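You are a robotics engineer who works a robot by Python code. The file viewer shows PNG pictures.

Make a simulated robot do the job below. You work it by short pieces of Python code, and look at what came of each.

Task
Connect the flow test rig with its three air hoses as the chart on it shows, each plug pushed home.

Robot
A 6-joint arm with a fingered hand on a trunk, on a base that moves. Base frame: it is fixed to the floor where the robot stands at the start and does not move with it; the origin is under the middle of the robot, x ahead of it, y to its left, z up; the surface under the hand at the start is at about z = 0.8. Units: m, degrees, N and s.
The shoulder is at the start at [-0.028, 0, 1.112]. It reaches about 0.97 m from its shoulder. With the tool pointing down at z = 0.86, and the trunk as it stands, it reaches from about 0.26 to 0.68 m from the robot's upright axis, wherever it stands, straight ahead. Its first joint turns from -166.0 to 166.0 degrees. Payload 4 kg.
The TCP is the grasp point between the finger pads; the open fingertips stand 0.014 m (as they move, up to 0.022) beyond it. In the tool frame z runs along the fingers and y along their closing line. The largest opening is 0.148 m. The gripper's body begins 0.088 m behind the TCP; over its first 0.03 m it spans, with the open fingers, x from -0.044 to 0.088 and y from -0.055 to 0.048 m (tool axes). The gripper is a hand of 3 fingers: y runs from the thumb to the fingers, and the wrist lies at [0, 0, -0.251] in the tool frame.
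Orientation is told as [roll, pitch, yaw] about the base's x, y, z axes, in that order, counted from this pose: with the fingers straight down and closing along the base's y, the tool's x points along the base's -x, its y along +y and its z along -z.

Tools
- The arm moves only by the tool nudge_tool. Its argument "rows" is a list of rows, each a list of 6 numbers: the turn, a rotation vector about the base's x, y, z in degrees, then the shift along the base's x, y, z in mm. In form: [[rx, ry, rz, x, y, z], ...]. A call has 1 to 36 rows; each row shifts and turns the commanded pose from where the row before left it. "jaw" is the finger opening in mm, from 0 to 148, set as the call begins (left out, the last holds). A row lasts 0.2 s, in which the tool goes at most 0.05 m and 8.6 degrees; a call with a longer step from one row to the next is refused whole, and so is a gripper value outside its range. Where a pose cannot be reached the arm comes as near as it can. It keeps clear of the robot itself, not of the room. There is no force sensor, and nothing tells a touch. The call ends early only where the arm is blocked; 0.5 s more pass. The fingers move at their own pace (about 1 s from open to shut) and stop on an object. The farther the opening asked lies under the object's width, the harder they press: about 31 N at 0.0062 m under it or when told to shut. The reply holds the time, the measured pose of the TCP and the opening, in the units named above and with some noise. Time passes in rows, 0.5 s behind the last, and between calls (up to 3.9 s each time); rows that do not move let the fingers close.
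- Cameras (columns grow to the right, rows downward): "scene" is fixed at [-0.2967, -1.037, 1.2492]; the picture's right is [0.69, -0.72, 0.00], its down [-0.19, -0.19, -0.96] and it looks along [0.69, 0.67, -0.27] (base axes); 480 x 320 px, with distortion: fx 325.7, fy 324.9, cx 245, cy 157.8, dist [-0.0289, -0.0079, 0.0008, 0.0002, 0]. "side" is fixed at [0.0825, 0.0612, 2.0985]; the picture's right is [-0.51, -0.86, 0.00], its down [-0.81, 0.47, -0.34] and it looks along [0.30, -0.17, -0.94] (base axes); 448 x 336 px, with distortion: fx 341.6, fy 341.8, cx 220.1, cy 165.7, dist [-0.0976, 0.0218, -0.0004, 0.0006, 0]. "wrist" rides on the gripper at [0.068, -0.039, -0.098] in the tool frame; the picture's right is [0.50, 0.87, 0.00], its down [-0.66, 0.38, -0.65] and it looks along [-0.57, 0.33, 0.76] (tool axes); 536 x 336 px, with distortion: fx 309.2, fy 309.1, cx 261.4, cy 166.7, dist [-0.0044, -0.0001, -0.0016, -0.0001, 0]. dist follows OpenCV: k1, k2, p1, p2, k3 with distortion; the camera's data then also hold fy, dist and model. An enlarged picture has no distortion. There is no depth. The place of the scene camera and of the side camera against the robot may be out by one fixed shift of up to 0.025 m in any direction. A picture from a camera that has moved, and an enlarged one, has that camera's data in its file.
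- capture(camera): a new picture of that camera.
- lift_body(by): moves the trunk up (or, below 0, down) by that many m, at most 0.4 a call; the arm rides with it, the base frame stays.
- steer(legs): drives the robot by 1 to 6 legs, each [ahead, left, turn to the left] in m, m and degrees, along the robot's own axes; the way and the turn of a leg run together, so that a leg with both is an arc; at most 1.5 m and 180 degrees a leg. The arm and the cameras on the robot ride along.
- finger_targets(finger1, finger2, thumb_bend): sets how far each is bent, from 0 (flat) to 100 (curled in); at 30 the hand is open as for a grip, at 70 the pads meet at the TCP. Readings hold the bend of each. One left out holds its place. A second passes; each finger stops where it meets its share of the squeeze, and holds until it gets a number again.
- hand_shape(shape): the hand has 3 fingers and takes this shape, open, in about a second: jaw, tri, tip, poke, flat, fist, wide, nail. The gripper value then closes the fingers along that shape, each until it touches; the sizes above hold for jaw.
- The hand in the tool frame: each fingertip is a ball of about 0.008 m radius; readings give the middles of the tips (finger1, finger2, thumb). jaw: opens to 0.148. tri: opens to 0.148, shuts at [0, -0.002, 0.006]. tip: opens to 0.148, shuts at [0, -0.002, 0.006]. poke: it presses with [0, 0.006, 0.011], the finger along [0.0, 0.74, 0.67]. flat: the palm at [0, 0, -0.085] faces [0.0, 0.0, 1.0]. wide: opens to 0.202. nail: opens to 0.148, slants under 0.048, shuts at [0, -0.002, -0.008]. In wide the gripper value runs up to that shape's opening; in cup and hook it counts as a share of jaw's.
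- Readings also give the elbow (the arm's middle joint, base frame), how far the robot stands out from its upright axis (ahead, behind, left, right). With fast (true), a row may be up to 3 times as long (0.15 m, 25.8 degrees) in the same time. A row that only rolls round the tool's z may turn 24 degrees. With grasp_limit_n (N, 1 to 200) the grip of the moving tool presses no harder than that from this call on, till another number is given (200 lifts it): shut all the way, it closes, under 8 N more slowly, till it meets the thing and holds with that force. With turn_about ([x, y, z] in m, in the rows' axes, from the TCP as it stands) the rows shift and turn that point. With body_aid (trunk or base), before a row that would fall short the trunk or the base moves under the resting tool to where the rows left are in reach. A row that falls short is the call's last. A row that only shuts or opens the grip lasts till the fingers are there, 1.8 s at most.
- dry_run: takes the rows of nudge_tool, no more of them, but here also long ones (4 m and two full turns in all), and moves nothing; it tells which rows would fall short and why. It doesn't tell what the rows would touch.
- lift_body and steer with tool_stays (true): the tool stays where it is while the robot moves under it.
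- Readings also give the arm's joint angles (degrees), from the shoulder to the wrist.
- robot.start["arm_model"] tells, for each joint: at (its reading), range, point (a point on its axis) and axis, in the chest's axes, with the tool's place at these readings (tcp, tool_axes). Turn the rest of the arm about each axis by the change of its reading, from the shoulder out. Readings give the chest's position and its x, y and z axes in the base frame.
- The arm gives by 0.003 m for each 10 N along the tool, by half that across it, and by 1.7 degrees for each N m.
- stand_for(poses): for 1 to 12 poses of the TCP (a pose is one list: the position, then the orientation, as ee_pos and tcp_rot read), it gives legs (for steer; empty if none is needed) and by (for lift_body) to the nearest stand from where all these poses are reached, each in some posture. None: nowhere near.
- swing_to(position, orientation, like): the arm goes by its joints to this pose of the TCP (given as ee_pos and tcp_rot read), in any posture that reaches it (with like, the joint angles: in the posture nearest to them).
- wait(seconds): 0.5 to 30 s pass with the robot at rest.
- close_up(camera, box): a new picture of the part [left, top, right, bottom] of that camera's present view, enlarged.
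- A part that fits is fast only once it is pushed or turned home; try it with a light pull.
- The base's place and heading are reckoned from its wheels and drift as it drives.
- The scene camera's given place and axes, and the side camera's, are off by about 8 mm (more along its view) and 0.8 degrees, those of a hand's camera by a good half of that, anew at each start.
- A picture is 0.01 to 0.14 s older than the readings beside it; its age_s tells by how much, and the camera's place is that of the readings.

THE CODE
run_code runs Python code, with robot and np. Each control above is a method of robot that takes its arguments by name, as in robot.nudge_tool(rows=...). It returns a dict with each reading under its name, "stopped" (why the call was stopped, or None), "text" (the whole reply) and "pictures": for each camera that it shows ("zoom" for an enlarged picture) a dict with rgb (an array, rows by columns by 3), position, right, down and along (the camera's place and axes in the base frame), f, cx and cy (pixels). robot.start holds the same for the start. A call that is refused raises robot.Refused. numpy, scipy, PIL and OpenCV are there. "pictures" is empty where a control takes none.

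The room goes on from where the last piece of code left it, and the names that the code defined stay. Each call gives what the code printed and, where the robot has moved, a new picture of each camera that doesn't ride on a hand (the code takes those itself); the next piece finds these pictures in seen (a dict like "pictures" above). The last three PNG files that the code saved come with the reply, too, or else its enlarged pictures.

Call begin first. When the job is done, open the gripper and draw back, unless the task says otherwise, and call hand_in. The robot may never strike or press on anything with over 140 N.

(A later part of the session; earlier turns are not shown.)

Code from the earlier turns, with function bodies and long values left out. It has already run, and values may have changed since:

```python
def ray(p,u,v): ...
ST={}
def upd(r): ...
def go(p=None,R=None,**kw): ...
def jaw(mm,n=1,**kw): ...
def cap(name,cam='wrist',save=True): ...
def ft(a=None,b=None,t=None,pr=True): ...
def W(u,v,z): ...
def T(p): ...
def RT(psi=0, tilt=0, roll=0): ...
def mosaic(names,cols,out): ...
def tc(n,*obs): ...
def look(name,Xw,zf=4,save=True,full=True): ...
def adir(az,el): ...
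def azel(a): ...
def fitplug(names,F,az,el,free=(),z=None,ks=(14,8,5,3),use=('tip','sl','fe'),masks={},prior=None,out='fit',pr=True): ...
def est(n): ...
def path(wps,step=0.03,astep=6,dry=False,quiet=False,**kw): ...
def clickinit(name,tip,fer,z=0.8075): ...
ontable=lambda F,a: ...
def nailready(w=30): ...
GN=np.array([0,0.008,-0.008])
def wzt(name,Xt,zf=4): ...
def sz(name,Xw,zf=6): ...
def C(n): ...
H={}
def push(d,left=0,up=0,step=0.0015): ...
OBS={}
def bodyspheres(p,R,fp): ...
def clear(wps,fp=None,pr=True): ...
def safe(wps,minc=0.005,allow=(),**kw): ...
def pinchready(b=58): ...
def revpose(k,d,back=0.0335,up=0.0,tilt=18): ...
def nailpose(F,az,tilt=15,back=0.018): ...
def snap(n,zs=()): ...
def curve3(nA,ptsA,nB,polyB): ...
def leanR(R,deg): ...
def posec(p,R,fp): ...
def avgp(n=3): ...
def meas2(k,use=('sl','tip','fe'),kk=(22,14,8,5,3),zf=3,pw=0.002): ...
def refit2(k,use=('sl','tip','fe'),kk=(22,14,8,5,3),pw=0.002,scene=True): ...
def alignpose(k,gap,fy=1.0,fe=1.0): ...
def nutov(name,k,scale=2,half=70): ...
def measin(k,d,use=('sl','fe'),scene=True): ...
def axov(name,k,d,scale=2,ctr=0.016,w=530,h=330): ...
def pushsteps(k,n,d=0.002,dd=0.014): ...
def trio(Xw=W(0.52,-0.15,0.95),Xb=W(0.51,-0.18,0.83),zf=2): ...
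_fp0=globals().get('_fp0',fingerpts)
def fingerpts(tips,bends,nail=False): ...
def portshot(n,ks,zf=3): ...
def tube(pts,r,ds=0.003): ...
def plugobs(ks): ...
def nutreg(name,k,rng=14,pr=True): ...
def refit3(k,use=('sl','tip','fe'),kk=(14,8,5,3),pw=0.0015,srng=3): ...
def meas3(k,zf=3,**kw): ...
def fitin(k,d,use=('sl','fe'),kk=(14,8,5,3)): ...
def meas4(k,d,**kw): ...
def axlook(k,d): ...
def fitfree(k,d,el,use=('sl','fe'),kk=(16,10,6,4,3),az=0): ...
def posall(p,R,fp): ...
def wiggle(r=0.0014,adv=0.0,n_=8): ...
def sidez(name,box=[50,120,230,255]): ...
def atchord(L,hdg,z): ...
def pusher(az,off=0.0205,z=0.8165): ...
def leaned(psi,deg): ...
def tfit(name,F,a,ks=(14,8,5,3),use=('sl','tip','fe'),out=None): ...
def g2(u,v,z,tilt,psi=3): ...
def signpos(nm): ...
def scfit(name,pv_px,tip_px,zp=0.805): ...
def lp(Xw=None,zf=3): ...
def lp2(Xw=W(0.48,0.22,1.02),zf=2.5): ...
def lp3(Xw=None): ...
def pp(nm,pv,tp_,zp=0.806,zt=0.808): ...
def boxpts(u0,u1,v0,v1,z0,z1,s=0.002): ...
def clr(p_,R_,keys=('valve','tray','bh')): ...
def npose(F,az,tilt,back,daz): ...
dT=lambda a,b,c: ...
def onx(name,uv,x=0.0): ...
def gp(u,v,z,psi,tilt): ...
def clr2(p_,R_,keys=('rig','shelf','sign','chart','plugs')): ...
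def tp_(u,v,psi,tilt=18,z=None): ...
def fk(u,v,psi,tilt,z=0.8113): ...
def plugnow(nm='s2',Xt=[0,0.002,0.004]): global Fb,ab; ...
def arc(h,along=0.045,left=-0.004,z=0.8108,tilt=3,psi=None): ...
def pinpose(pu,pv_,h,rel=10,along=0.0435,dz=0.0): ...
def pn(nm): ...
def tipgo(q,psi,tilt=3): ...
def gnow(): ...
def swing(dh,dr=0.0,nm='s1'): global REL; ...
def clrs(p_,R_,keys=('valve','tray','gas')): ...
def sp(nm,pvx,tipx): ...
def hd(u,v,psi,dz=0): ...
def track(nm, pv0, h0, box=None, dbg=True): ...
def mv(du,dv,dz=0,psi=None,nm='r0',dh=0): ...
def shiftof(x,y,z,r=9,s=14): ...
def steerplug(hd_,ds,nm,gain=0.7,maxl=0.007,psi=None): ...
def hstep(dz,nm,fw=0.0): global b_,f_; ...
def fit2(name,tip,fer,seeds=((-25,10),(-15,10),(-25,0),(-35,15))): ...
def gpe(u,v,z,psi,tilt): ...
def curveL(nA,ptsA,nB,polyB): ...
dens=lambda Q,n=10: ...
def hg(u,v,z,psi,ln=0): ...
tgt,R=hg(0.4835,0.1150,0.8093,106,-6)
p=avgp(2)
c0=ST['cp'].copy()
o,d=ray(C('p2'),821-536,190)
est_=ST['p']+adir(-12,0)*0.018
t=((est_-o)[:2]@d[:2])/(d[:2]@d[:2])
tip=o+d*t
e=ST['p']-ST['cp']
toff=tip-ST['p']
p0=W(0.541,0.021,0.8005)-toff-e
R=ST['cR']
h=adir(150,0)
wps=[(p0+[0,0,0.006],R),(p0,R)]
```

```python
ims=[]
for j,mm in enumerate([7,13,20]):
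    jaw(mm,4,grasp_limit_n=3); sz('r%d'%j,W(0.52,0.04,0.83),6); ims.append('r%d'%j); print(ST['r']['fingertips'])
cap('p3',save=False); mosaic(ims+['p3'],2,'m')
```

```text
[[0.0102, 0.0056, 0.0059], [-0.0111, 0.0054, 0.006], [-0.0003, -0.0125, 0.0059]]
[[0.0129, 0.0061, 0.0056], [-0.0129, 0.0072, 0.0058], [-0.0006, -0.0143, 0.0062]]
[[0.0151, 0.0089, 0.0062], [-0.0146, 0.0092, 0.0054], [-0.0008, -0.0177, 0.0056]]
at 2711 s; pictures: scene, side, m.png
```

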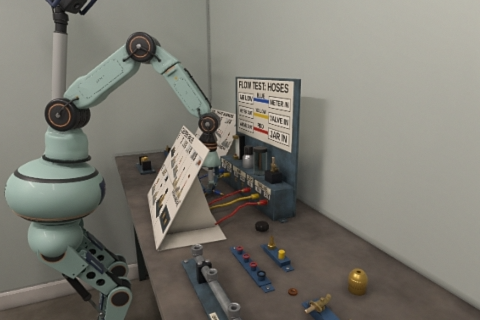

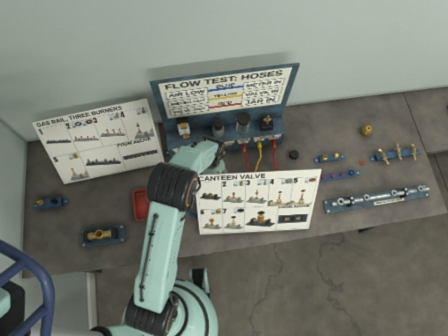

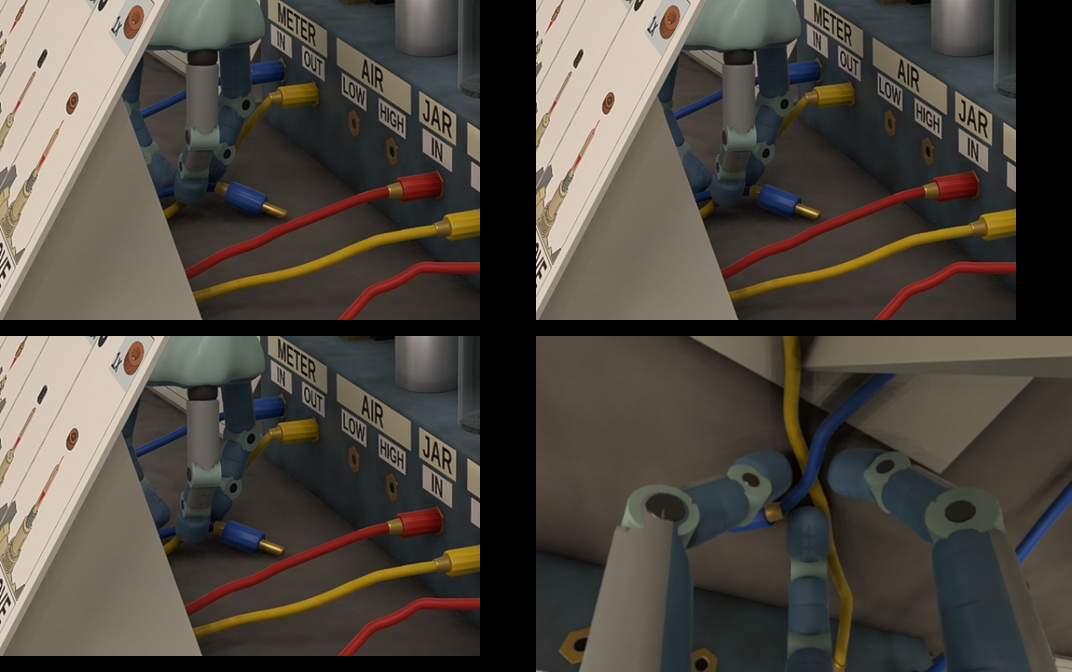

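```python
jaw(20,1,grasp_limit_n=200)
safe([(ST['cp']+dT(0.002,0,0.016),None)],step=0.003,minc=0.003,allow=('yhose2','yhose')); safe([(W(0.515,0.045,0.875),RT(80,0))],step=0.01,minc=0.005)
upd(robot.wait(seconds=1)); sz('p1',W(0.52,0.04,0.83),6); cap('p2',save=False); upd(robot.wait(seconds=5)); sz('p3',W(0.52,0.04,0.83),6); look('p4',W(0.51,0.035,0.81),2.6,save=False); mosaic(['p1','p2','p3','p4'],2,'m')
```

```text
clearance mm {'sign': (11, 'camera'), 'plugs': (25, 'finger'), 'yhose2': (-2, 'finger')}
every row is in reach
t 2713.1 T [0.4826 0.0476 0.8433] J [25.5, 37.4, 0.0, 98.9, 3.7, 39.5, -112.3]
clearance mm {'sign': (15, 'camera'), 'rig': (15, 'finger'), 'yhose2': (11, 'finger')}
every row is in reach
t 2714.6 T [0.5184 0.0429 0.8801] J [25.1, 35.7, 0.0, 94.0, 5.0, 43.1, -108.1]
at 2721 s; pictures: scene, side, m.png
```

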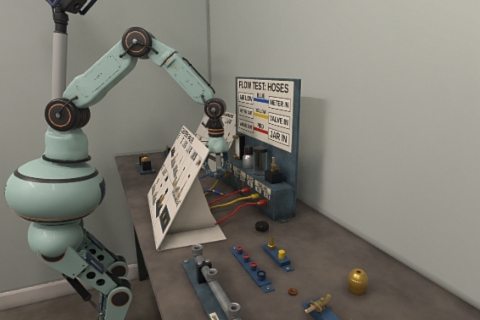

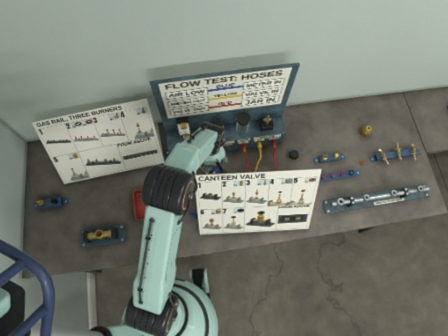

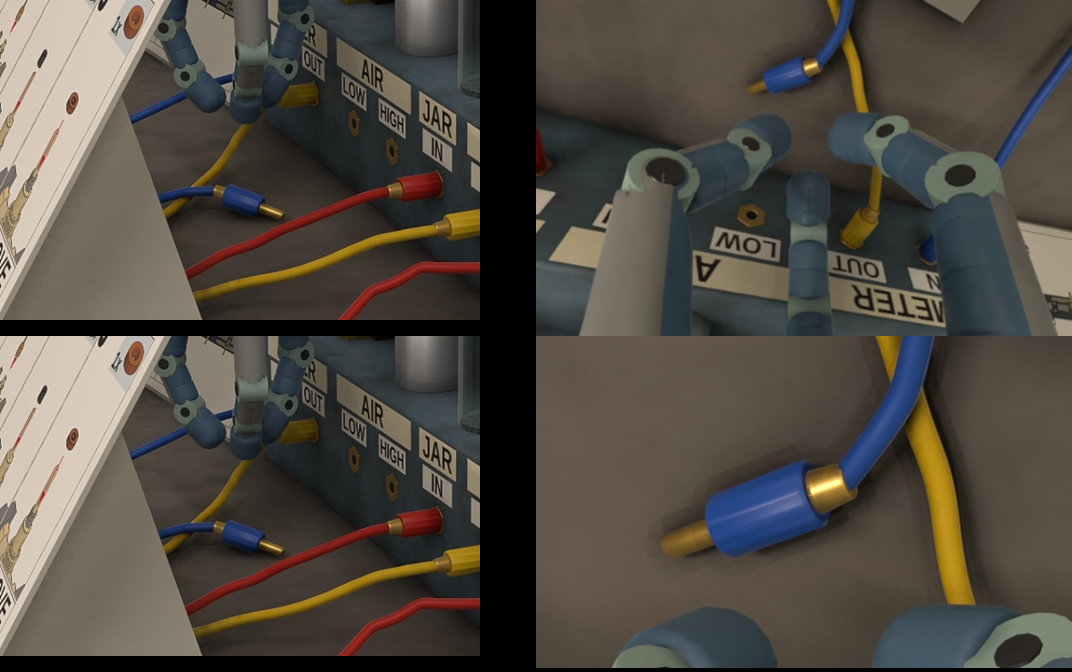

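```python
print(GN)
X=W(0.515,0.035,0.81)
look('q1',X,3,save=False); sz('q2',X,6)
mosaic(['q1','q2','q1_f'],2,'m')
```

```text
[ 0.     0.008 -0.008]
at 2721 s; pictures: m.png
```

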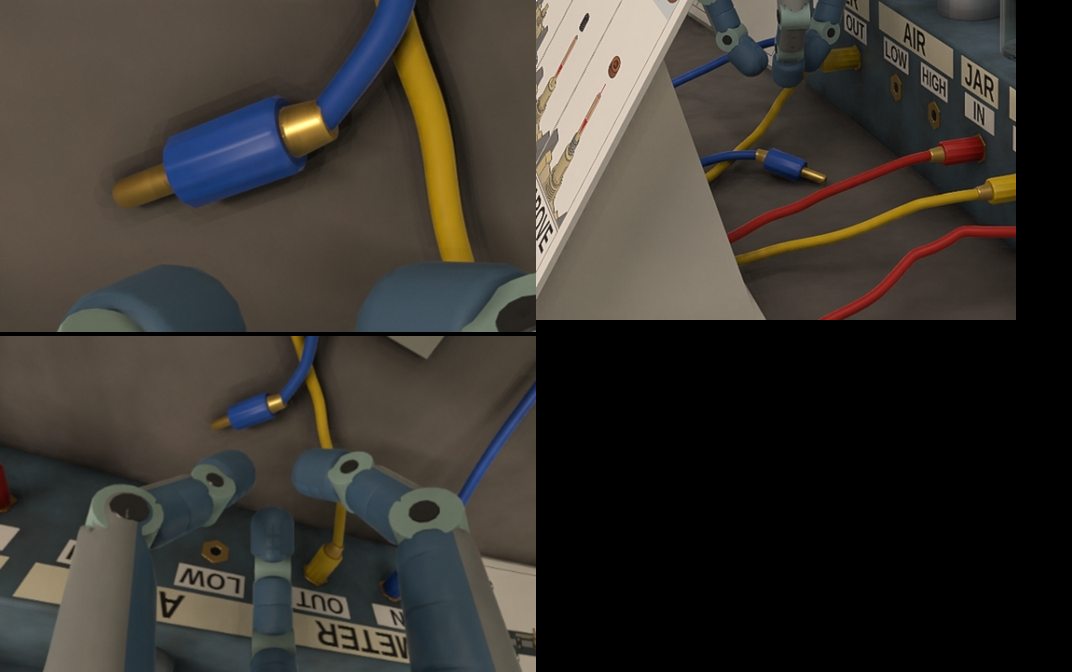

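```python
t_=tc('tip',('q1',114,197),('q2',826-536,179)); f_=tc('fer',('q1',328,120),('q2',757-536,155))
F0,az0=clickinit('q1',(114,197),(328,120),z=0.8085); print(T(F0),az0)
F,a,_=fitplug(['q1'],F0,az0,-10,prior=ontable,out=None)
F2,a2,_=fitplug(['q1','q2'],F,*azel(a),prior=ontable)
```

```text
tip [0.5351 0.008  0.8045] [0.0004, 0.0004]
fer [0.5012 0.0417 0.8141] [0.0004, 0.0004]
[0.5229 0.0194 0.8085] -49.545308390412146
F [0.5231 0.0196 0.8075] az,el [-43.64 -13.93] med 0.38 {}
F [0.5231 0.0196 0.8076] az,el [-43.46 -14.12] med 0.43 {}
at 2721 s; pictures: fit.png
```

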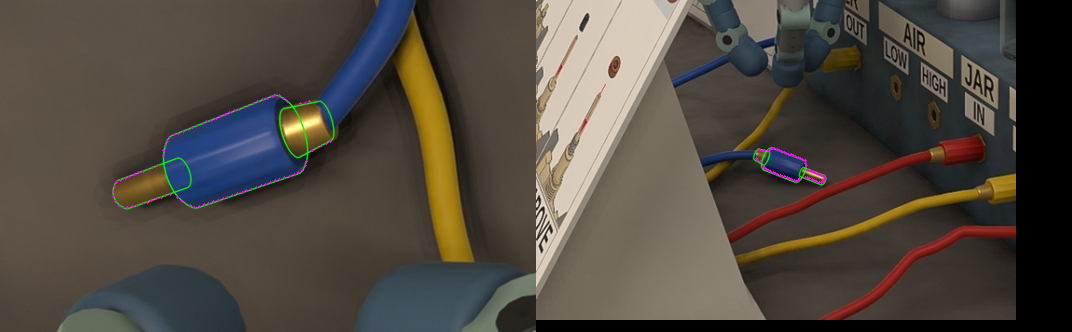

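```python
FB,aB=F2.copy(),a2.copy(); azB,elB=azel(aB)
print(T(FB),azB,elB, ST['r']['fingertips'],ST['r']['bend'],ST['r']['joint angles'])
for k in OBS: 
    d=OBS[k].data; t=np.array([T(x) for x in d[::max(1,len(d)//300)]]); print(k,len(d),t.min(0).round(3),t.max(0).round(3))
```

```text
[0.5231 0.0196 0.8076] -43.459734508911566 -14.117891406786496 [[0.0151, 0.0089, 0.0062], [-0.0146, 0.0092, 0.0054], [-0.0008, -0.0177, 0.0056]] [65.0, 65.0, 65.0] [25.1, 35.7, 0.0, 94.0, 5.0, 43.1, -108.2]
sign 6205 [ 0.23  -0.306  0.8  ] [0.434 0.119 1.066]
gas 1440 [0.547 0.237 0.8  ] [0.706 0.667 1.07 ]
rig 4848 [ 0.592 -0.267  0.8  ] [0.685 0.207 0.9  ]
chart 1813 [ 0.666 -0.267  0.9  ] [0.672 0.207 1.25 ]
shelf 2998 [ 0.604 -0.22   0.9  ] [0.66 0.15 1.02]
wall 3654 [ 0.777 -0.865  0.8  ] [0.782 0.795 1.6  ]
small 1560 [ 0.405 -0.322  0.8  ] [0.56 0.78 0.86]
plugs 600 [ 0.56  -0.224  0.844] [0.595 0.168 0.858]
yhose 460 [ 0.446 -0.16   0.808] [ 0.56  -0.11   0.856]
knob 200 [ 0.515 -0.316  0.8  ] [ 0.553 -0.278  0.82 ]
valve 7721 [0.275 0.412 0.8  ] [0.343 0.58  0.862]
tray 864 [0.333 0.273 0.805] [0.467 0.367 0.818]
bhose 70 [0.395 0.159 0.804] [0.559 0.195 0.851]
yhose2 50 [0.5   0.066 0.818] [0.56  0.102 0.851]
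at 2721 s; pictures: none, as the robot has not moved
```

```python
wps=[(W(0.52,0.04,0.885),RT(60,0)),(W(0.52,0.035,0.89),RT(10,0)),(W(0.515,0.03,0.90),RT(-43.5,0))]
w=clear(wps); print({k:(round(v[0]*1000),v[1]) for k,v in w.items()})
fpo=_fp0([[0.071,0.041,0.006],[-0.071,0.041,0.006],[0,-0.082,0.006]],[30,30,30])
for u in (0.50,0.51,0.52):
  for z in (0.88,0.90,0.93,0.96):
    for psi in (-43.5,-20,0):
        Cw,rr,lab=bodyspheres(W(u,0.03,z),RT(psi,0),fpo); o={}
        for k in ('sign','rig','shelf','chart','plugs'):
            d=OBS[k].query(Cw)[0]-rr; j=np.argmin(d)
            if d[j]<0.025:o[k]=(round(d[j]*1000),lab[j])
        print(u,z,psi,o)
```

```text
clearance mm {'rig': (14, 'finger'), 'shelf': (23, 'finger')}
{'sign': (27, 'camera'), 'gas': (145, 'camera'), 'rig': (14, 'finger'), 'chart': (78, 'finger'), 'shelf': (23, 'finger'), 'wall': (190, 'finger'), 'small': (119, 'finger'), 'plugs': (41, 'finger'), 'yhose': (131, 'finger'), 'knob': (265, 'finger'), 'valve': (356, 'camera'), 'tray': (198, 'finger'), 'bhose': (88, 'finger'), 'yhose2': (42, 'finger')}
0.5 0.88 -43.5 {'rig': (2, 'finger')}
0.5 0.88 -20 {'sign': (4, 'finger'), 'rig': (18, 'finger'), 'plugs': (12, 'finger')}
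0.5 0.88 0 {'sign': (3, 'finger'), 'plugs': (16, 'finger')}
0.5 0.9 -43.5 {'rig': (2, 'finger')}
0.5 0.9 -20 {'sign': (6, 'finger'), 'rig': (18, 'finger')}
0.5 0.9 0 {'sign': (3, 'finger')}
0.5 0.93 -43.5 {'rig': (17, 'finger')}
0.5 0.93 -20 {'sign': (11, 'finger')}
0.5 0.93 0 {'sign': (9, 'finger')}
0.5 0.96 -43.5 {}
0.5 0.96 -20 {'sign': (20, 'finger')}
0.5 0.96 0 {'sign': (13, 'camera')}
0.51 0.88 -43.5 {'rig': (-7, 'finger')}
0.51 0.88 -20 {'sign': (7, 'finger'), 'rig': (8, 'finger'), 'plugs': (11, 'finger')}
0.51 0.88 0 {'sign': (3, 'finger'), 'plugs': (10, 'finger')}
0.51 0.9 -43.5 {'rig': (-7, 'finger')}
0.51 0.9 -20 {'sign': (11, 'finger'), 'rig': (8, 'finger')}
0.51 0.9 0 {'sign': (7, 'finger')}
0.51 0.93 -43.5 {'rig': (14, 'finger')}
0.51 0.93 -20 {'sign': (19, 'finger'), 'rig': (20, 'finger')}
0.51 0.93 0 {'sign': (15, 'finger')}
0.51 0.96 -43.5 {}
0.51 0.96 -20 {}
0.51 0.96 0 {'sign': (23, 'camera')}
0.52 0.88 -43.5 {'rig': (-12, 'finger'), 'shelf': (24, 'finger')}
0.52 0.88 -20 {'sign': (12, 'finger'), 'rig': (-2, 'finger'), 'shelf': (21, 'finger'), 'plugs': (11, 'finger')}
0.52 0.88 0 {'sign': (7, 'finger'), 'rig': (21, 'finger'), 'plugs': (6, 'finger')}
0.52 0.9 -43.5 {'rig': (-4, 'finger'), 'shelf': (24, 'finger')}
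0.52 0.9 -20 {'sign': (18, 'finger'), 'rig': (-2, 'finger'), 'shelf': (21, 'finger')}
0.52 0.9 0 {'sign': (13, 'finger'), 'rig': (21, 'finger')}
0.52 0.93 -43.5 {'rig': (14, 'finger'), 'shelf': (24, 'finger')}
0.52 0.93 -20 {'rig': (15, 'finger'), 'shelf': (21, 'finger')}
0.52 0.93 0 {'sign': (23, 'finger')}
0.52 0.96 -43.5 {}
0.52 0.96 -20 {'shelf': (21, 'finger')}
0.52 0.96 0 {}
at 2721 s; pictures: none, as the robot has not moved
```

```python
wps=[(W(0.52,0.04,0.885),RT(60,0)),(W(0.52,0.035,0.89),RT(10,0)),(W(0.515,0.03,0.90),RT(-43.5,0)),(W(0.507,0.03,0.96),RT(-43.5,0))]
safe(wps)
nailready(31)
print(ST['r']['joint angles'])
for tilt in (0,4,8):
    p_,R_=nailpose(FB,azB,tilt,0.017); print(tilt,T(p_),clr2(p_,R_,keys=('rig','shelf','sign','chart','plugs','yhose2')))
look('q1',FB-aB*0.008,3,save=False); sz('q2',FB,6); mosaic(['q1','q2','q1_f'],2,'m')
```

```text
clearance mm {'rig': (14, 'finger'), 'shelf': (23, 'finger')}
every row is in reach
t 2726.0 T [0.5086 0.0292 0.9667] J [27.6, 27.5, 0.0, 92.8, 4.9, 52.4, 13.7]
[66.0, 67.0, 100.0] [[0.0201, 0.012, -0.0078], [-0.0202, 0.0123, -0.0078], [0.0, 0.0278, -0.0377]]
[27.6, 27.5, 0.0, 92.8, 4.9, 52.4, 13.7]
0 [0.505  0.0368 0.8032] {'rig': (10.2, 3, 'finger'), 'yhose2': (18.0, 17, 'finger')}
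4 [0.5054 0.0364 0.8024] {'rig': (12.0, 3, 'finger'), 'sign': (18.2, 28, 'forearm'), 'yhose2': (16.0, 17, 'finger')}
8 [0.5058 0.036  0.8017] {'rig': (13.7, 3, 'finger'), 'sign': (6.5, 28, 'forearm'), 'yhose2': (14.1, 17, 'finger')}
at 2733 s; pictures: scene, side, m.png
```

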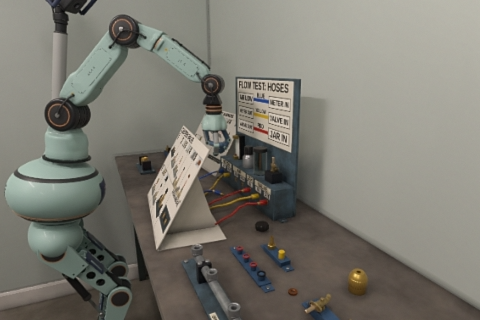

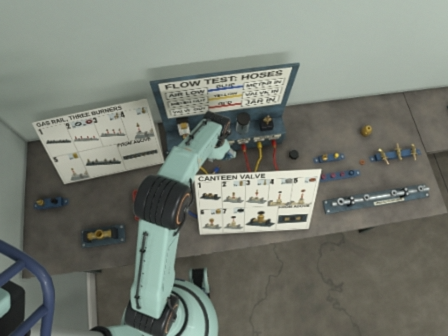

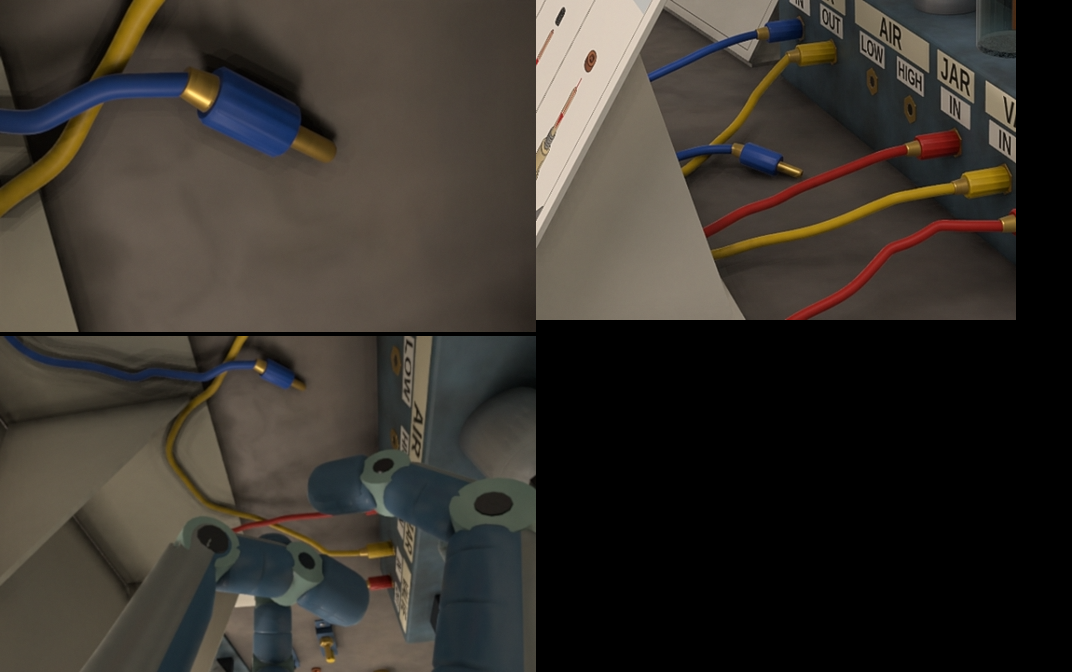

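```python
F,a,_=fitplug(['q1'],FB,azB,elB,prior=ontable,out=None)
p_,R_=nailpose(FB,azB,4,0.0185)
safe([(p_+[0,0,0.10],R_),(p_+[0,0,0.045],R_)],minc=0.004)
upd(robot.wait(seconds=1.0))
look('q1',FB-aB*0.008,3,save=False); sz('q2',FB,6)
F,a,_=fitplug(['q1'],FB,azB,elB,prior=ontable,out=None)
mosaic(['o_q1','q2','q1_f'],2,'m')
print(T(avgp(2)-ST['cp']))
```

```text
F [0.5215 0.0193 0.8075] az,el [-43.27 -13.8 ] med 0.24 {}
clearance mm {'rig': (11, 'finger')}
every row is in reach
t 2734.6 T [0.5053 0.0349 0.8526] J [25.6, 35.8, 0.0, 100.2, 4.1, 32.8, 15.5]
F [0.5237 0.0195 0.8076] az,el [-43.79 -15.19] med 0.5 {}
[ 0.0011 -0.0026  0.0057]
at 2737 s; pictures: scene, side, m.png
```

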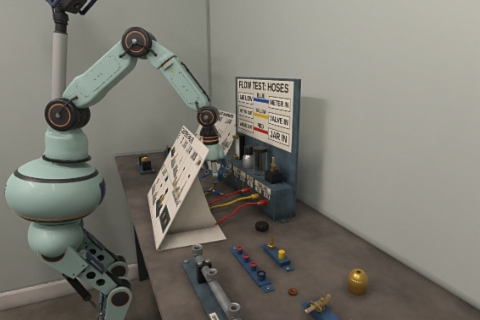

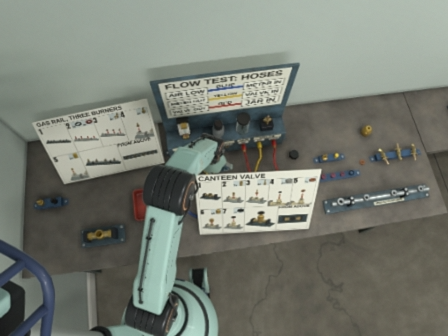

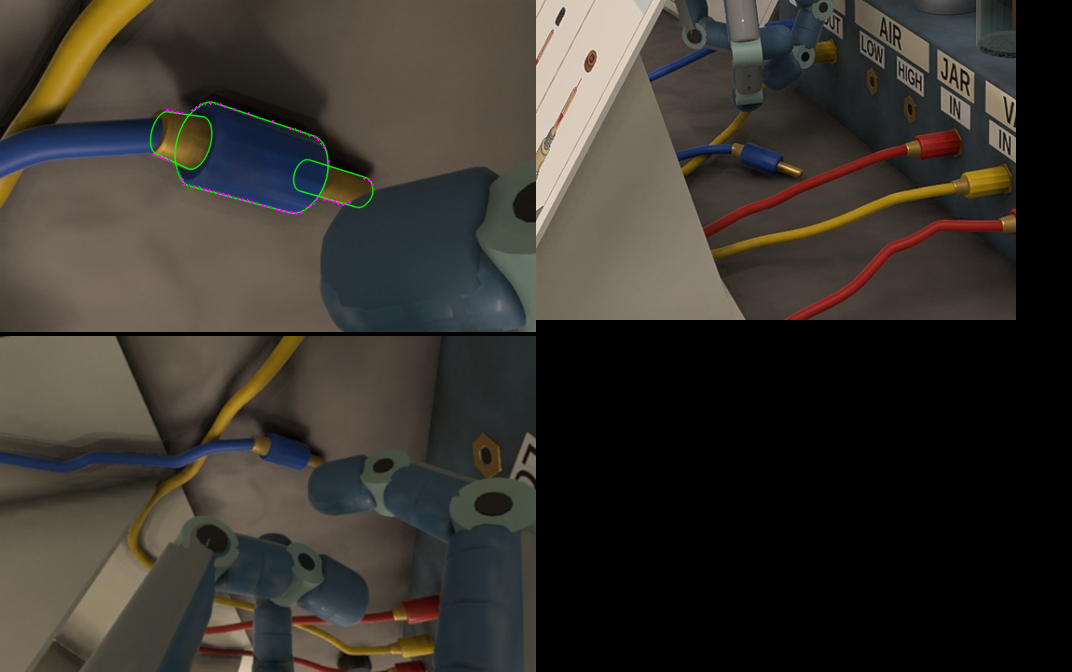

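```python
FB=(F+F2)/2; azB=-43.6
p_,R_=nailpose(FB,azB,4,0.0185); print(T(p_))
e=avgp(2)-ST['cp']
go(p_-e+[0,0,0.016],R_,step=0.01)
e=avgp(3)-ST['cp']; print('e',T(e))
go(p_-e+[0,0,0.005],R_,step=0.004)
e=avgp(3)-ST['cp']; print('e',T(e))
go(p_-e+[0,0,0.0007],R_,step=0.002)
m=avgp(3); print('meas-target',T(m-p_), 'tool z',T(ST['R'][:,2]),T(R_[:,2]))
wzt('q1',[0,0.008,0.0],3); sz('q2',FB,6); mosaic(['q1','q2'],2,'m')
```

```text
[0.5047 0.0375 0.8024]
t 2738.8 T [0.5062 0.0388 0.8188] J [25.0, 39.7, 0.0, 100.1, 4.4, 28.9, 15.7]
e [ 0.0026 -0.0013  0.0064]
t 2741.4 T [0.5053 0.0365 0.8052] J [25.2, 41.1, 0.0, 99.9, 4.7, 27.7, 15.2]
e [ 0.0034 -0.0023  0.0042]
t 2743.5 T [0.5036 0.0384 0.8037] J [25.1, 41.1, 0.0, 100.2, 4.7, 27.3, 15.2]
meas-target [-0.0011  0.0009  0.0014] tool z [ 0.0526 -0.0485 -0.9974] [ 0.0505 -0.0481 -0.9976]
at 2745 s; pictures: scene, side, m.png
```

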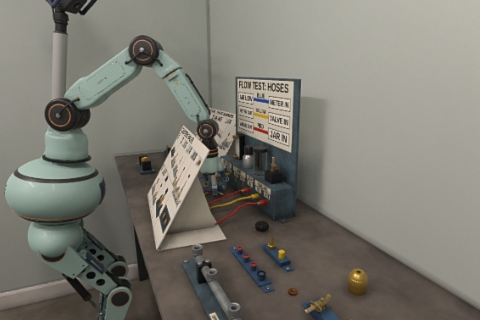

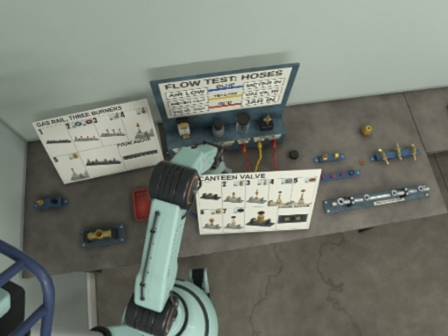

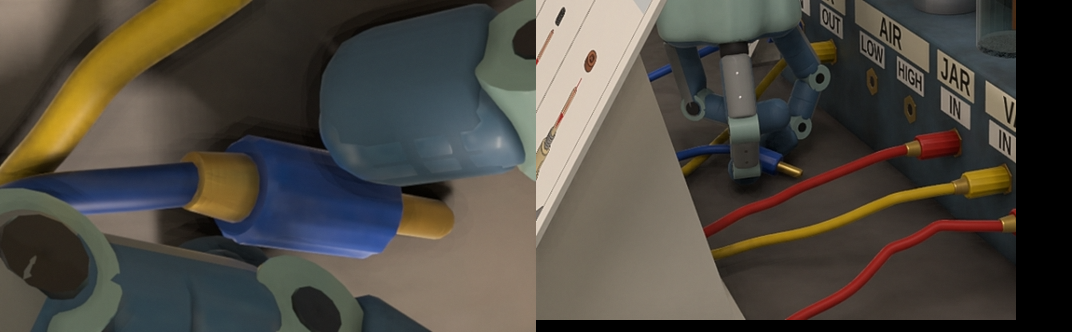

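```python
go(ST['cp']+adir(azB,0)*0.0010+[0,0,-0.0006],None,step=0.001)
m=avgp(3); print('meas-target',T(m-p_))
tp,tR=m,ST['R']; print('plug in tool',(tR.T@(FB-tp)*1000).round(1),(tR.T@adir(azB,-14.3)).round(3))
ft(84,84)
upd(robot.wait(seconds=0.5)); print(ST['r']['bend'],ST['r']['fingertips'])
wzt('q1',[0,0.008,0.0],3); sz('q2',FB,6); mosaic(['q1','q2'],2,'m')
```

```text
t 2745.6 T [0.5042 0.0366 0.8031] J [25.1, 41.4, 0.0, 100.0, 4.7, 27.4, 15.3]
meas-target [-0.0005 -0.0008  0.0007]
plug in tool [ 1.2 26.  -2.5] [0.008 0.949 0.316]
(84, 84, None) 0.0332 [70.0, 70.0, 100.0] [[0.0119, 0.0042, -0.0006], [-0.0117, 0.0038, -0.0007], [0.0001, 0.0285, -0.0402]] None
[70.0, 70.0, 100.0] [[0.0119, 0.0042, -0.0006], [-0.0117, 0.0038, -0.0007], [0.0001, 0.0285, -0.0402]]
at 2749 s; pictures: scene, side, m.png
```

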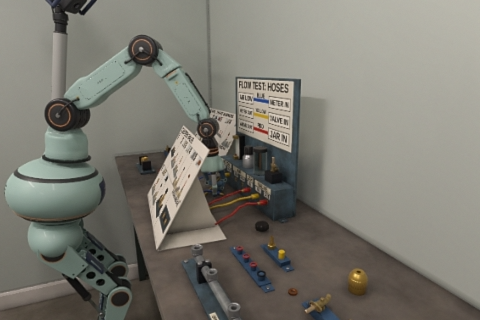

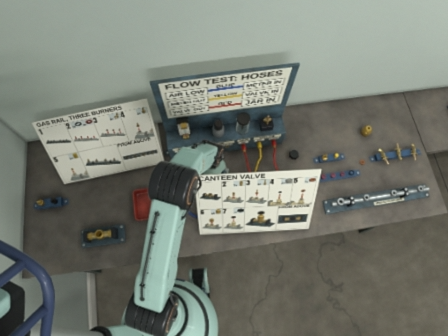

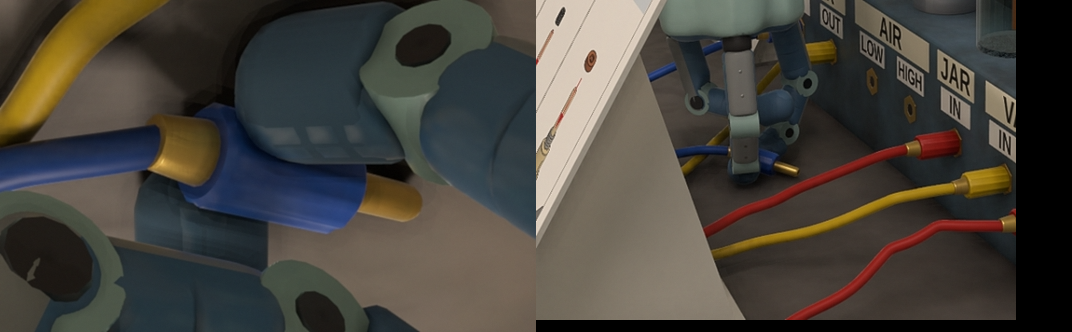

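```python
print(T(avgp(1)-ST['cp']))
go(ST['cp']+[0,0,0.02],None,step=0.002)
upd(robot.wait(seconds=1.0)); print(ST['r']['bend'],ST['r']['fingertips'])
wzt('q1',[0,0.008,0.003],3); sz('q2',FB+[0,0,0.02],6); mosaic(['q1','q2'],2,'m')
```

```text
[ 0.0042 -0.0034  0.01  ]
t 2751.8 T [0.503  0.0384 0.8244] J [25.3, 38.7, 0.0, 100.7, 4.5, 29.2, 15.4]
[70.0, 70.0, 100.0] [[0.012, 0.004, 0.0007], [-0.0119, 0.0037, 0.0006], [-0.0001, 0.0282, -0.0381]]
at 2753 s; pictures: scene, side, m.png
```

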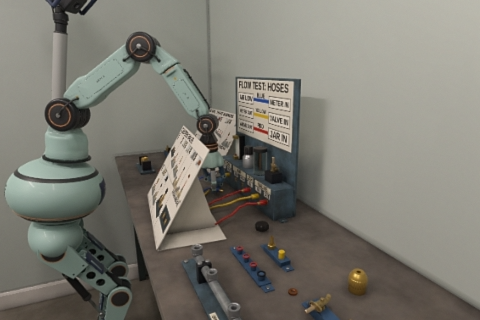

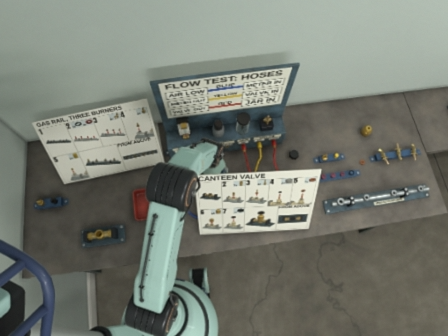

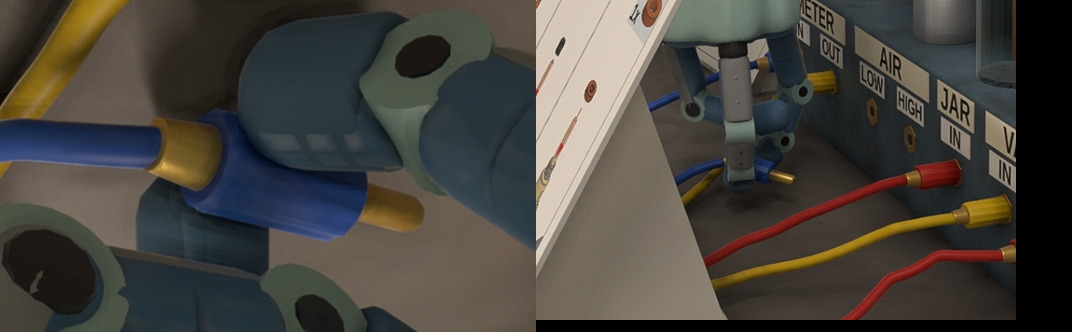

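```python
f_,b_=fit2('q1',(416,214),(158,148),seeds=((0,10),(0,20)))
H.update(F=f_,a=b_)
mosaic(['o_q1'],1,'m')
```

```text
[0.0006 0.0212 0.0029] [ 1.8 12. ] 0.0
[0.0006 0.0212 0.0029] [ 1.8 12. ] 0.0
F [-0.2 20.9  3.7] pitch 13.3 yaw -0.5 fingers behind front [17.3, 17.4] radial [12.1, 11.9] off [-0.1  0.2 -1. ]
at 2753 s; pictures: m.png
```

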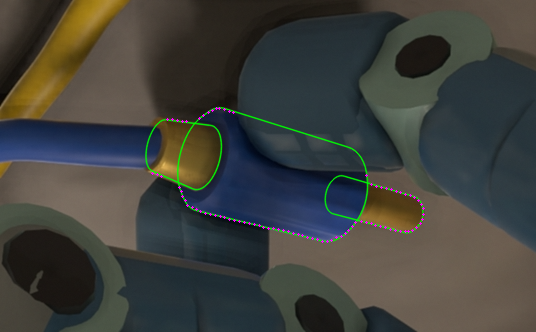

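```python
G=f_-b_*0.017
print(T(ST['p']+ST['R']@G))
e=avgp(2)-ST['cp']; print(T(e))
def gpe(u,v,z,psi,tilt):
    p,R=gp(u,v,z,psi,tilt); return p-e,R
wps=[gpe(0.515,0.034,0.840,-30,6),gpe(0.526,0.032,0.848,-12,10),gpe(0.534,0.031,0.851,1,13.3)]
w=clear(wps); print({k:(round(v[0]*1000),v[1]) for k,v in w.items() if v[0]<0.04})
print(path(wps,dry=True))
for gap in (0.009,0,-0.005,-0.008):
    p,R=gp(0.5923-gap-0.033,0.0313,0.8508,1,13.3); print(gap,clr2(p,R,keys=('rig','shelf','sign','chart','plugs','yhose2')))
```

```text
[0.5065 0.0353 0.8246]
[ 0.0014 -0.0007  0.0058]
clearance mm {'sign': (8, 'wrist'), 'plugs': (22, 'finger'), 'yhose2': (19, 'finger')}
{'sign': (8, 'wrist'), 'rig': (26, 'finger'), 'plugs': (22, 'finger'), 'yhose2': (19, 'finger')}
every row is in reach
True
0.009 {'rig': (17.7, 10, 'finger')}
0 {'rig': (8.7, 10, 'finger')}
-0.005 {'rig': (3.7, 10, 'finger'), 'shelf': (18.1, 10, 'finger')}
-0.008 {'rig': (0.8, 10, 'finger'), 'shelf': (15.3, 10, 'finger')}
at 2754 s; pictures: scene, side
```

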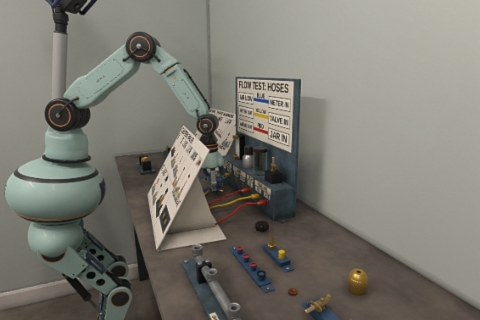

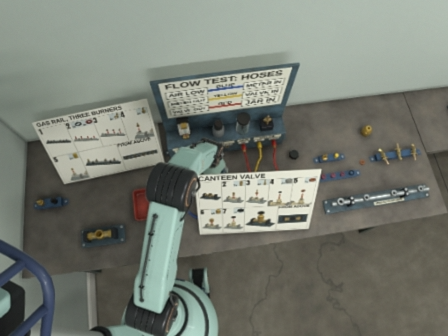

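```python
wps=[gpe(0.518,0.034,0.840,-30,4),gpe(0.530,0.032,0.848,-12,7),gpe(0.539,0.031,0.851,1,12)]
safe(wps,minc=0.008,step=0.004,astep=3)
upd(robot.wait(seconds=1.0)); print(ST['r']['bend'],ST['r']['fingertips'])
meas3(3,use=('sl','tip'),kk=(8,5,3))
```

```text
clearance mm {'sign': (18, 'wrist'), 'rig': (22, 'finger'), 'plugs': (20, 'finger'), 'yhose2': (19, 'finger')}
every row is in reach
t 2757.6 T [0.5357 0.0304 0.85  ] J [27.9, 36.9, 0.0, 100.0, 22.0, 26.8, -46.4]
[70.0, 70.0, 100.0] [[0.012, 0.004, 0.0007], [-0.0119, 0.0037, 0.0006], [-0.0001, 0.0282, -0.0381]]
h0 shift [ 0.1 -4.6  3. ]
h1 shift [ 0.15 -0.2   0.2 ]
in tool [ 0.  21.9  4.6] [0.017 0.976 0.217] [[0.012, 0.004, 0.0007], [-0.0119, 0.0037, 0.0006], [-0.0001, 0.0282, -0.0381]] [70.0, 70.0, 100.0]
gap 18.6 mm; tip off axis: left -1.76 up 0.08 mm; az 0.5 el -0.5
at 2759 s; pictures: scene, side, m1.png, m.png
```

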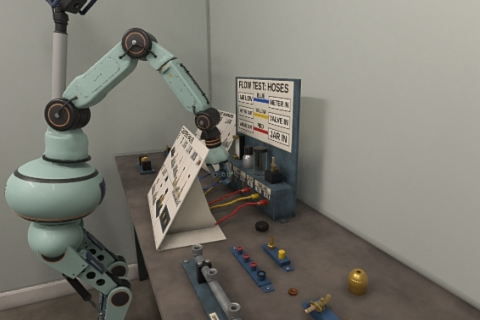

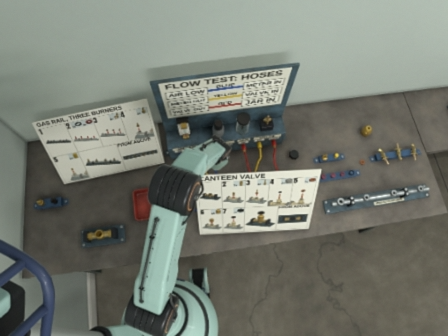

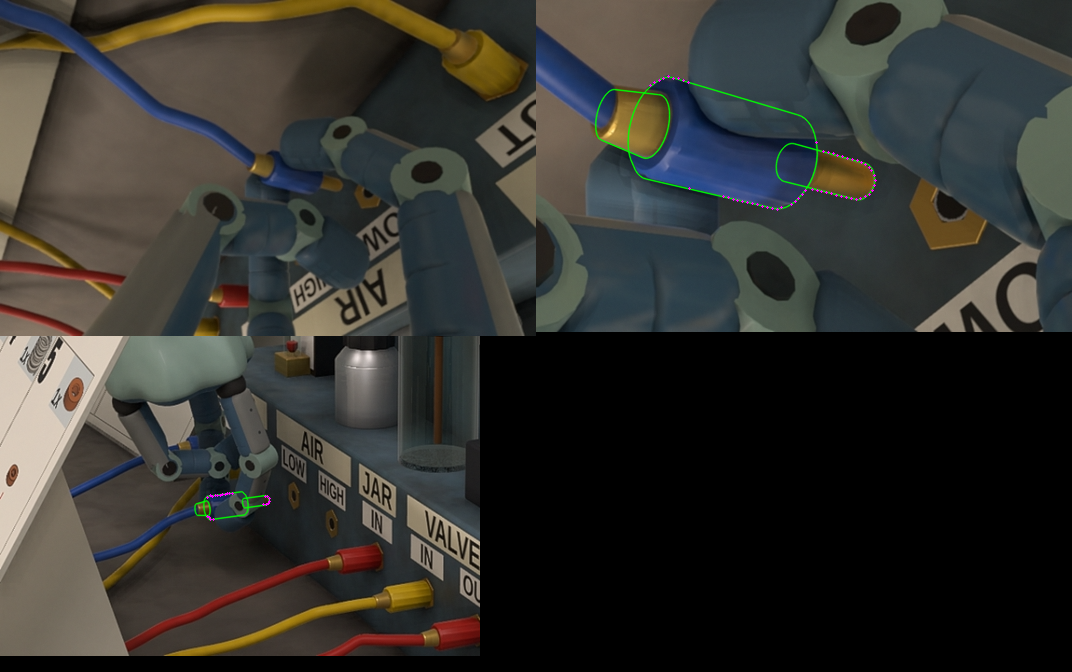

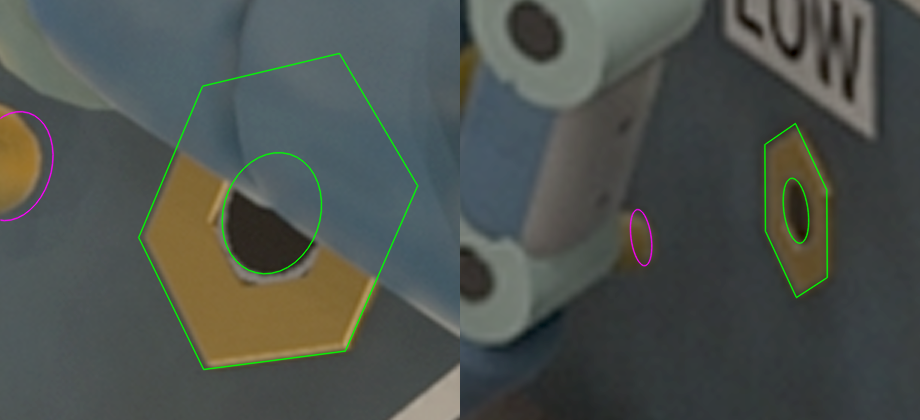

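```python
p,R=alignpose(3,0.008); go(p,R,step=0.002,astep=1.5)
meas3(3,use=('sl','tip'),kk=(8,5,3))
```

```text
t 2760.6 T [0.5467 0.0323 0.8502] J [27.2, 37.6, 0.0, 98.6, 21.2, 26.9, -44.4]
h0 shift [ 0.1 -2.   2.8]
h1 shift [ 0.15 -0.6   0.4 ]
in tool [ 0.  21.3  4.3] [0.008 0.974 0.224] [[0.012, 0.004, 0.0007], [-0.0119, 0.0037, 0.0006], [-0.0001, 0.0282, -0.0381]] [70.0, 70.0, 100.0]
gap 7.9 mm; tip off axis: left -0.34 up -0.40 mm; az -0.3 el -0.4
at 2761 s; pictures: scene, side, m1.png, m.png
```

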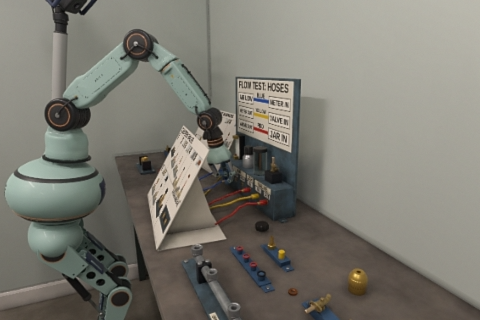

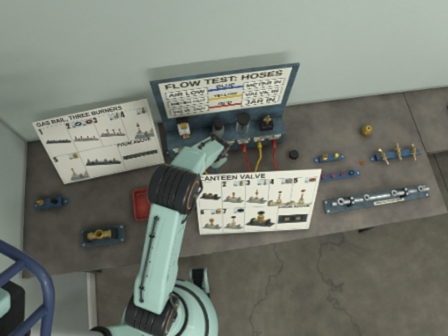

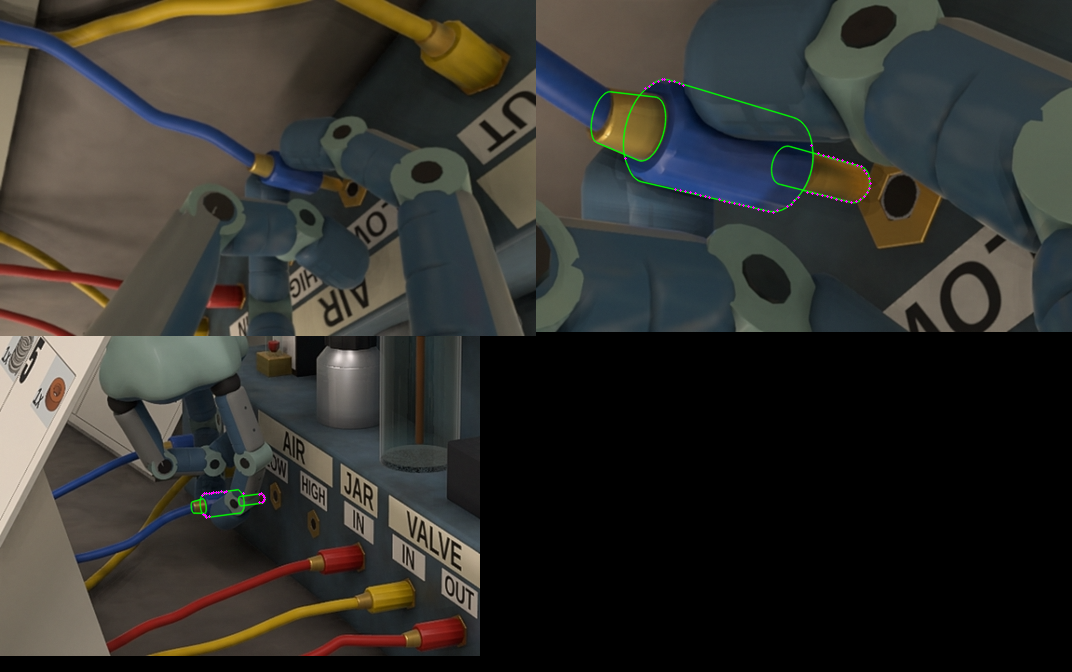

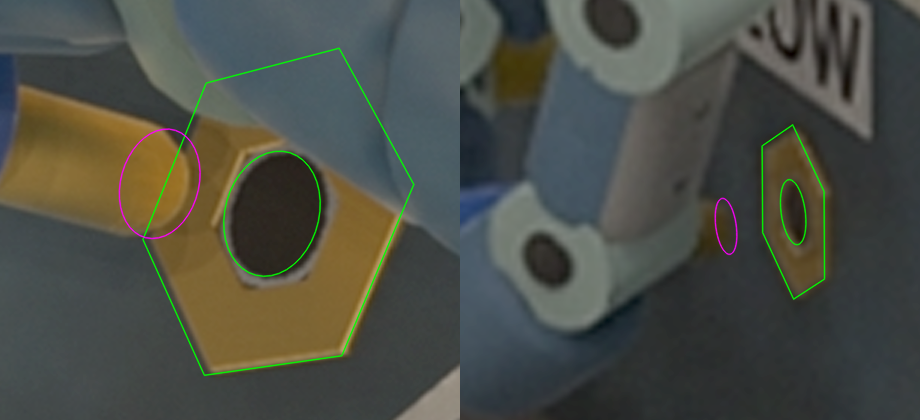

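```python
p,R=alignpose(3,0.002); go(p,R,step=0.0015,astep=1.5)
meas3(3,use=('sl','tip'),kk=(8,5,3))
```

```text
t 2762.2 T [0.5536 0.0312 0.8483] J [26.9, 38.0, 0.0, 97.7, 21.3, 26.8, -44.8]
h0 shift [ 0.11 -7.6   5.  ]
h1 shift [ 0.14 -0.8   0.8 ]
in tool [ 0.8 21.8  4.4] [0.004 0.974 0.227] [[0.012, 0.004, 0.0007], [-0.0119, 0.0037, 0.0006], [-0.0001, 0.0282, -0.0381]] [70.0, 70.0, 100.0]
gap 1.9 mm; tip off axis: left -0.14 up -0.15 mm; az -0.0 el -0.2
at 2763 s; pictures: scene, side, m1.png, m.png
```

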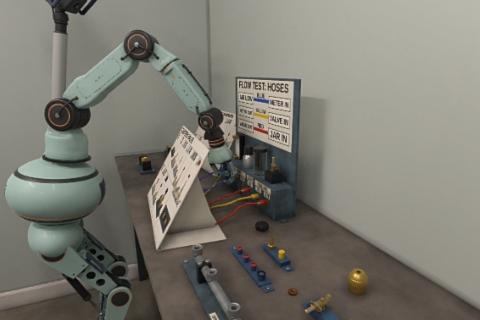

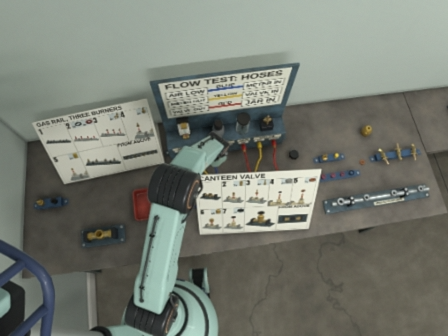

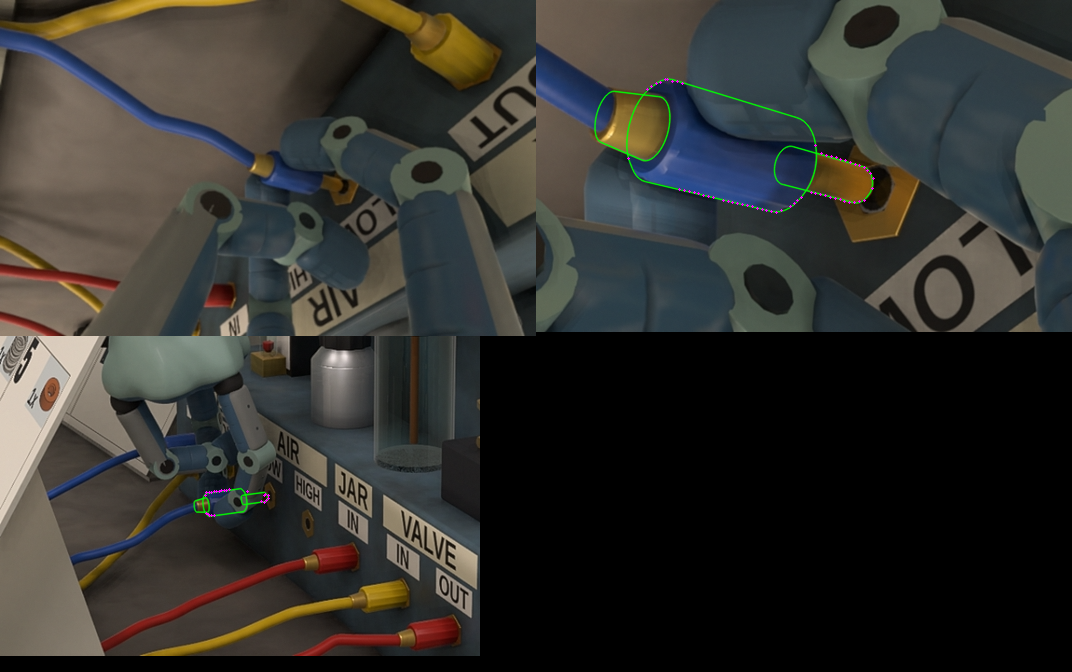

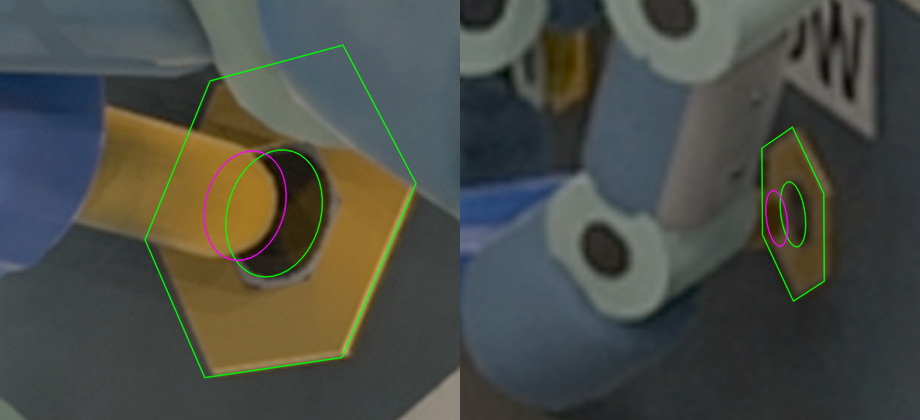

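```python
push(0.007,up=0.0001)
d=meas4(3,0.005)
print(T(avgp(2)-ST['cp']),clr2(ST['p'],ST['R']))
```

```text
t 2764.1 T [0.5591 0.0344 0.8492] J [26.5, 38.5, 0.0, 96.6, 20.6, 27.4, -43.6]
h0 shift [ 0.13 -5.    3.6 ]
h1 shift [ 0.1 -0.4  1.6]
depth 4.3 az -3.2 el -1.3 in tool [ 0.3 20.5  3.4] [[0.012, 0.004, 0.0007], [-0.0119, 0.0037, 0.0006]]
[0.0024 0.0001 0.0053] {'rig': (4.3, 3, 'finger'), 'shelf': (18.9, 10, 'finger'), 'plugs': (19.0, 1, 'finger')}
at 2766 s; pictures: scene, side, m.png
```

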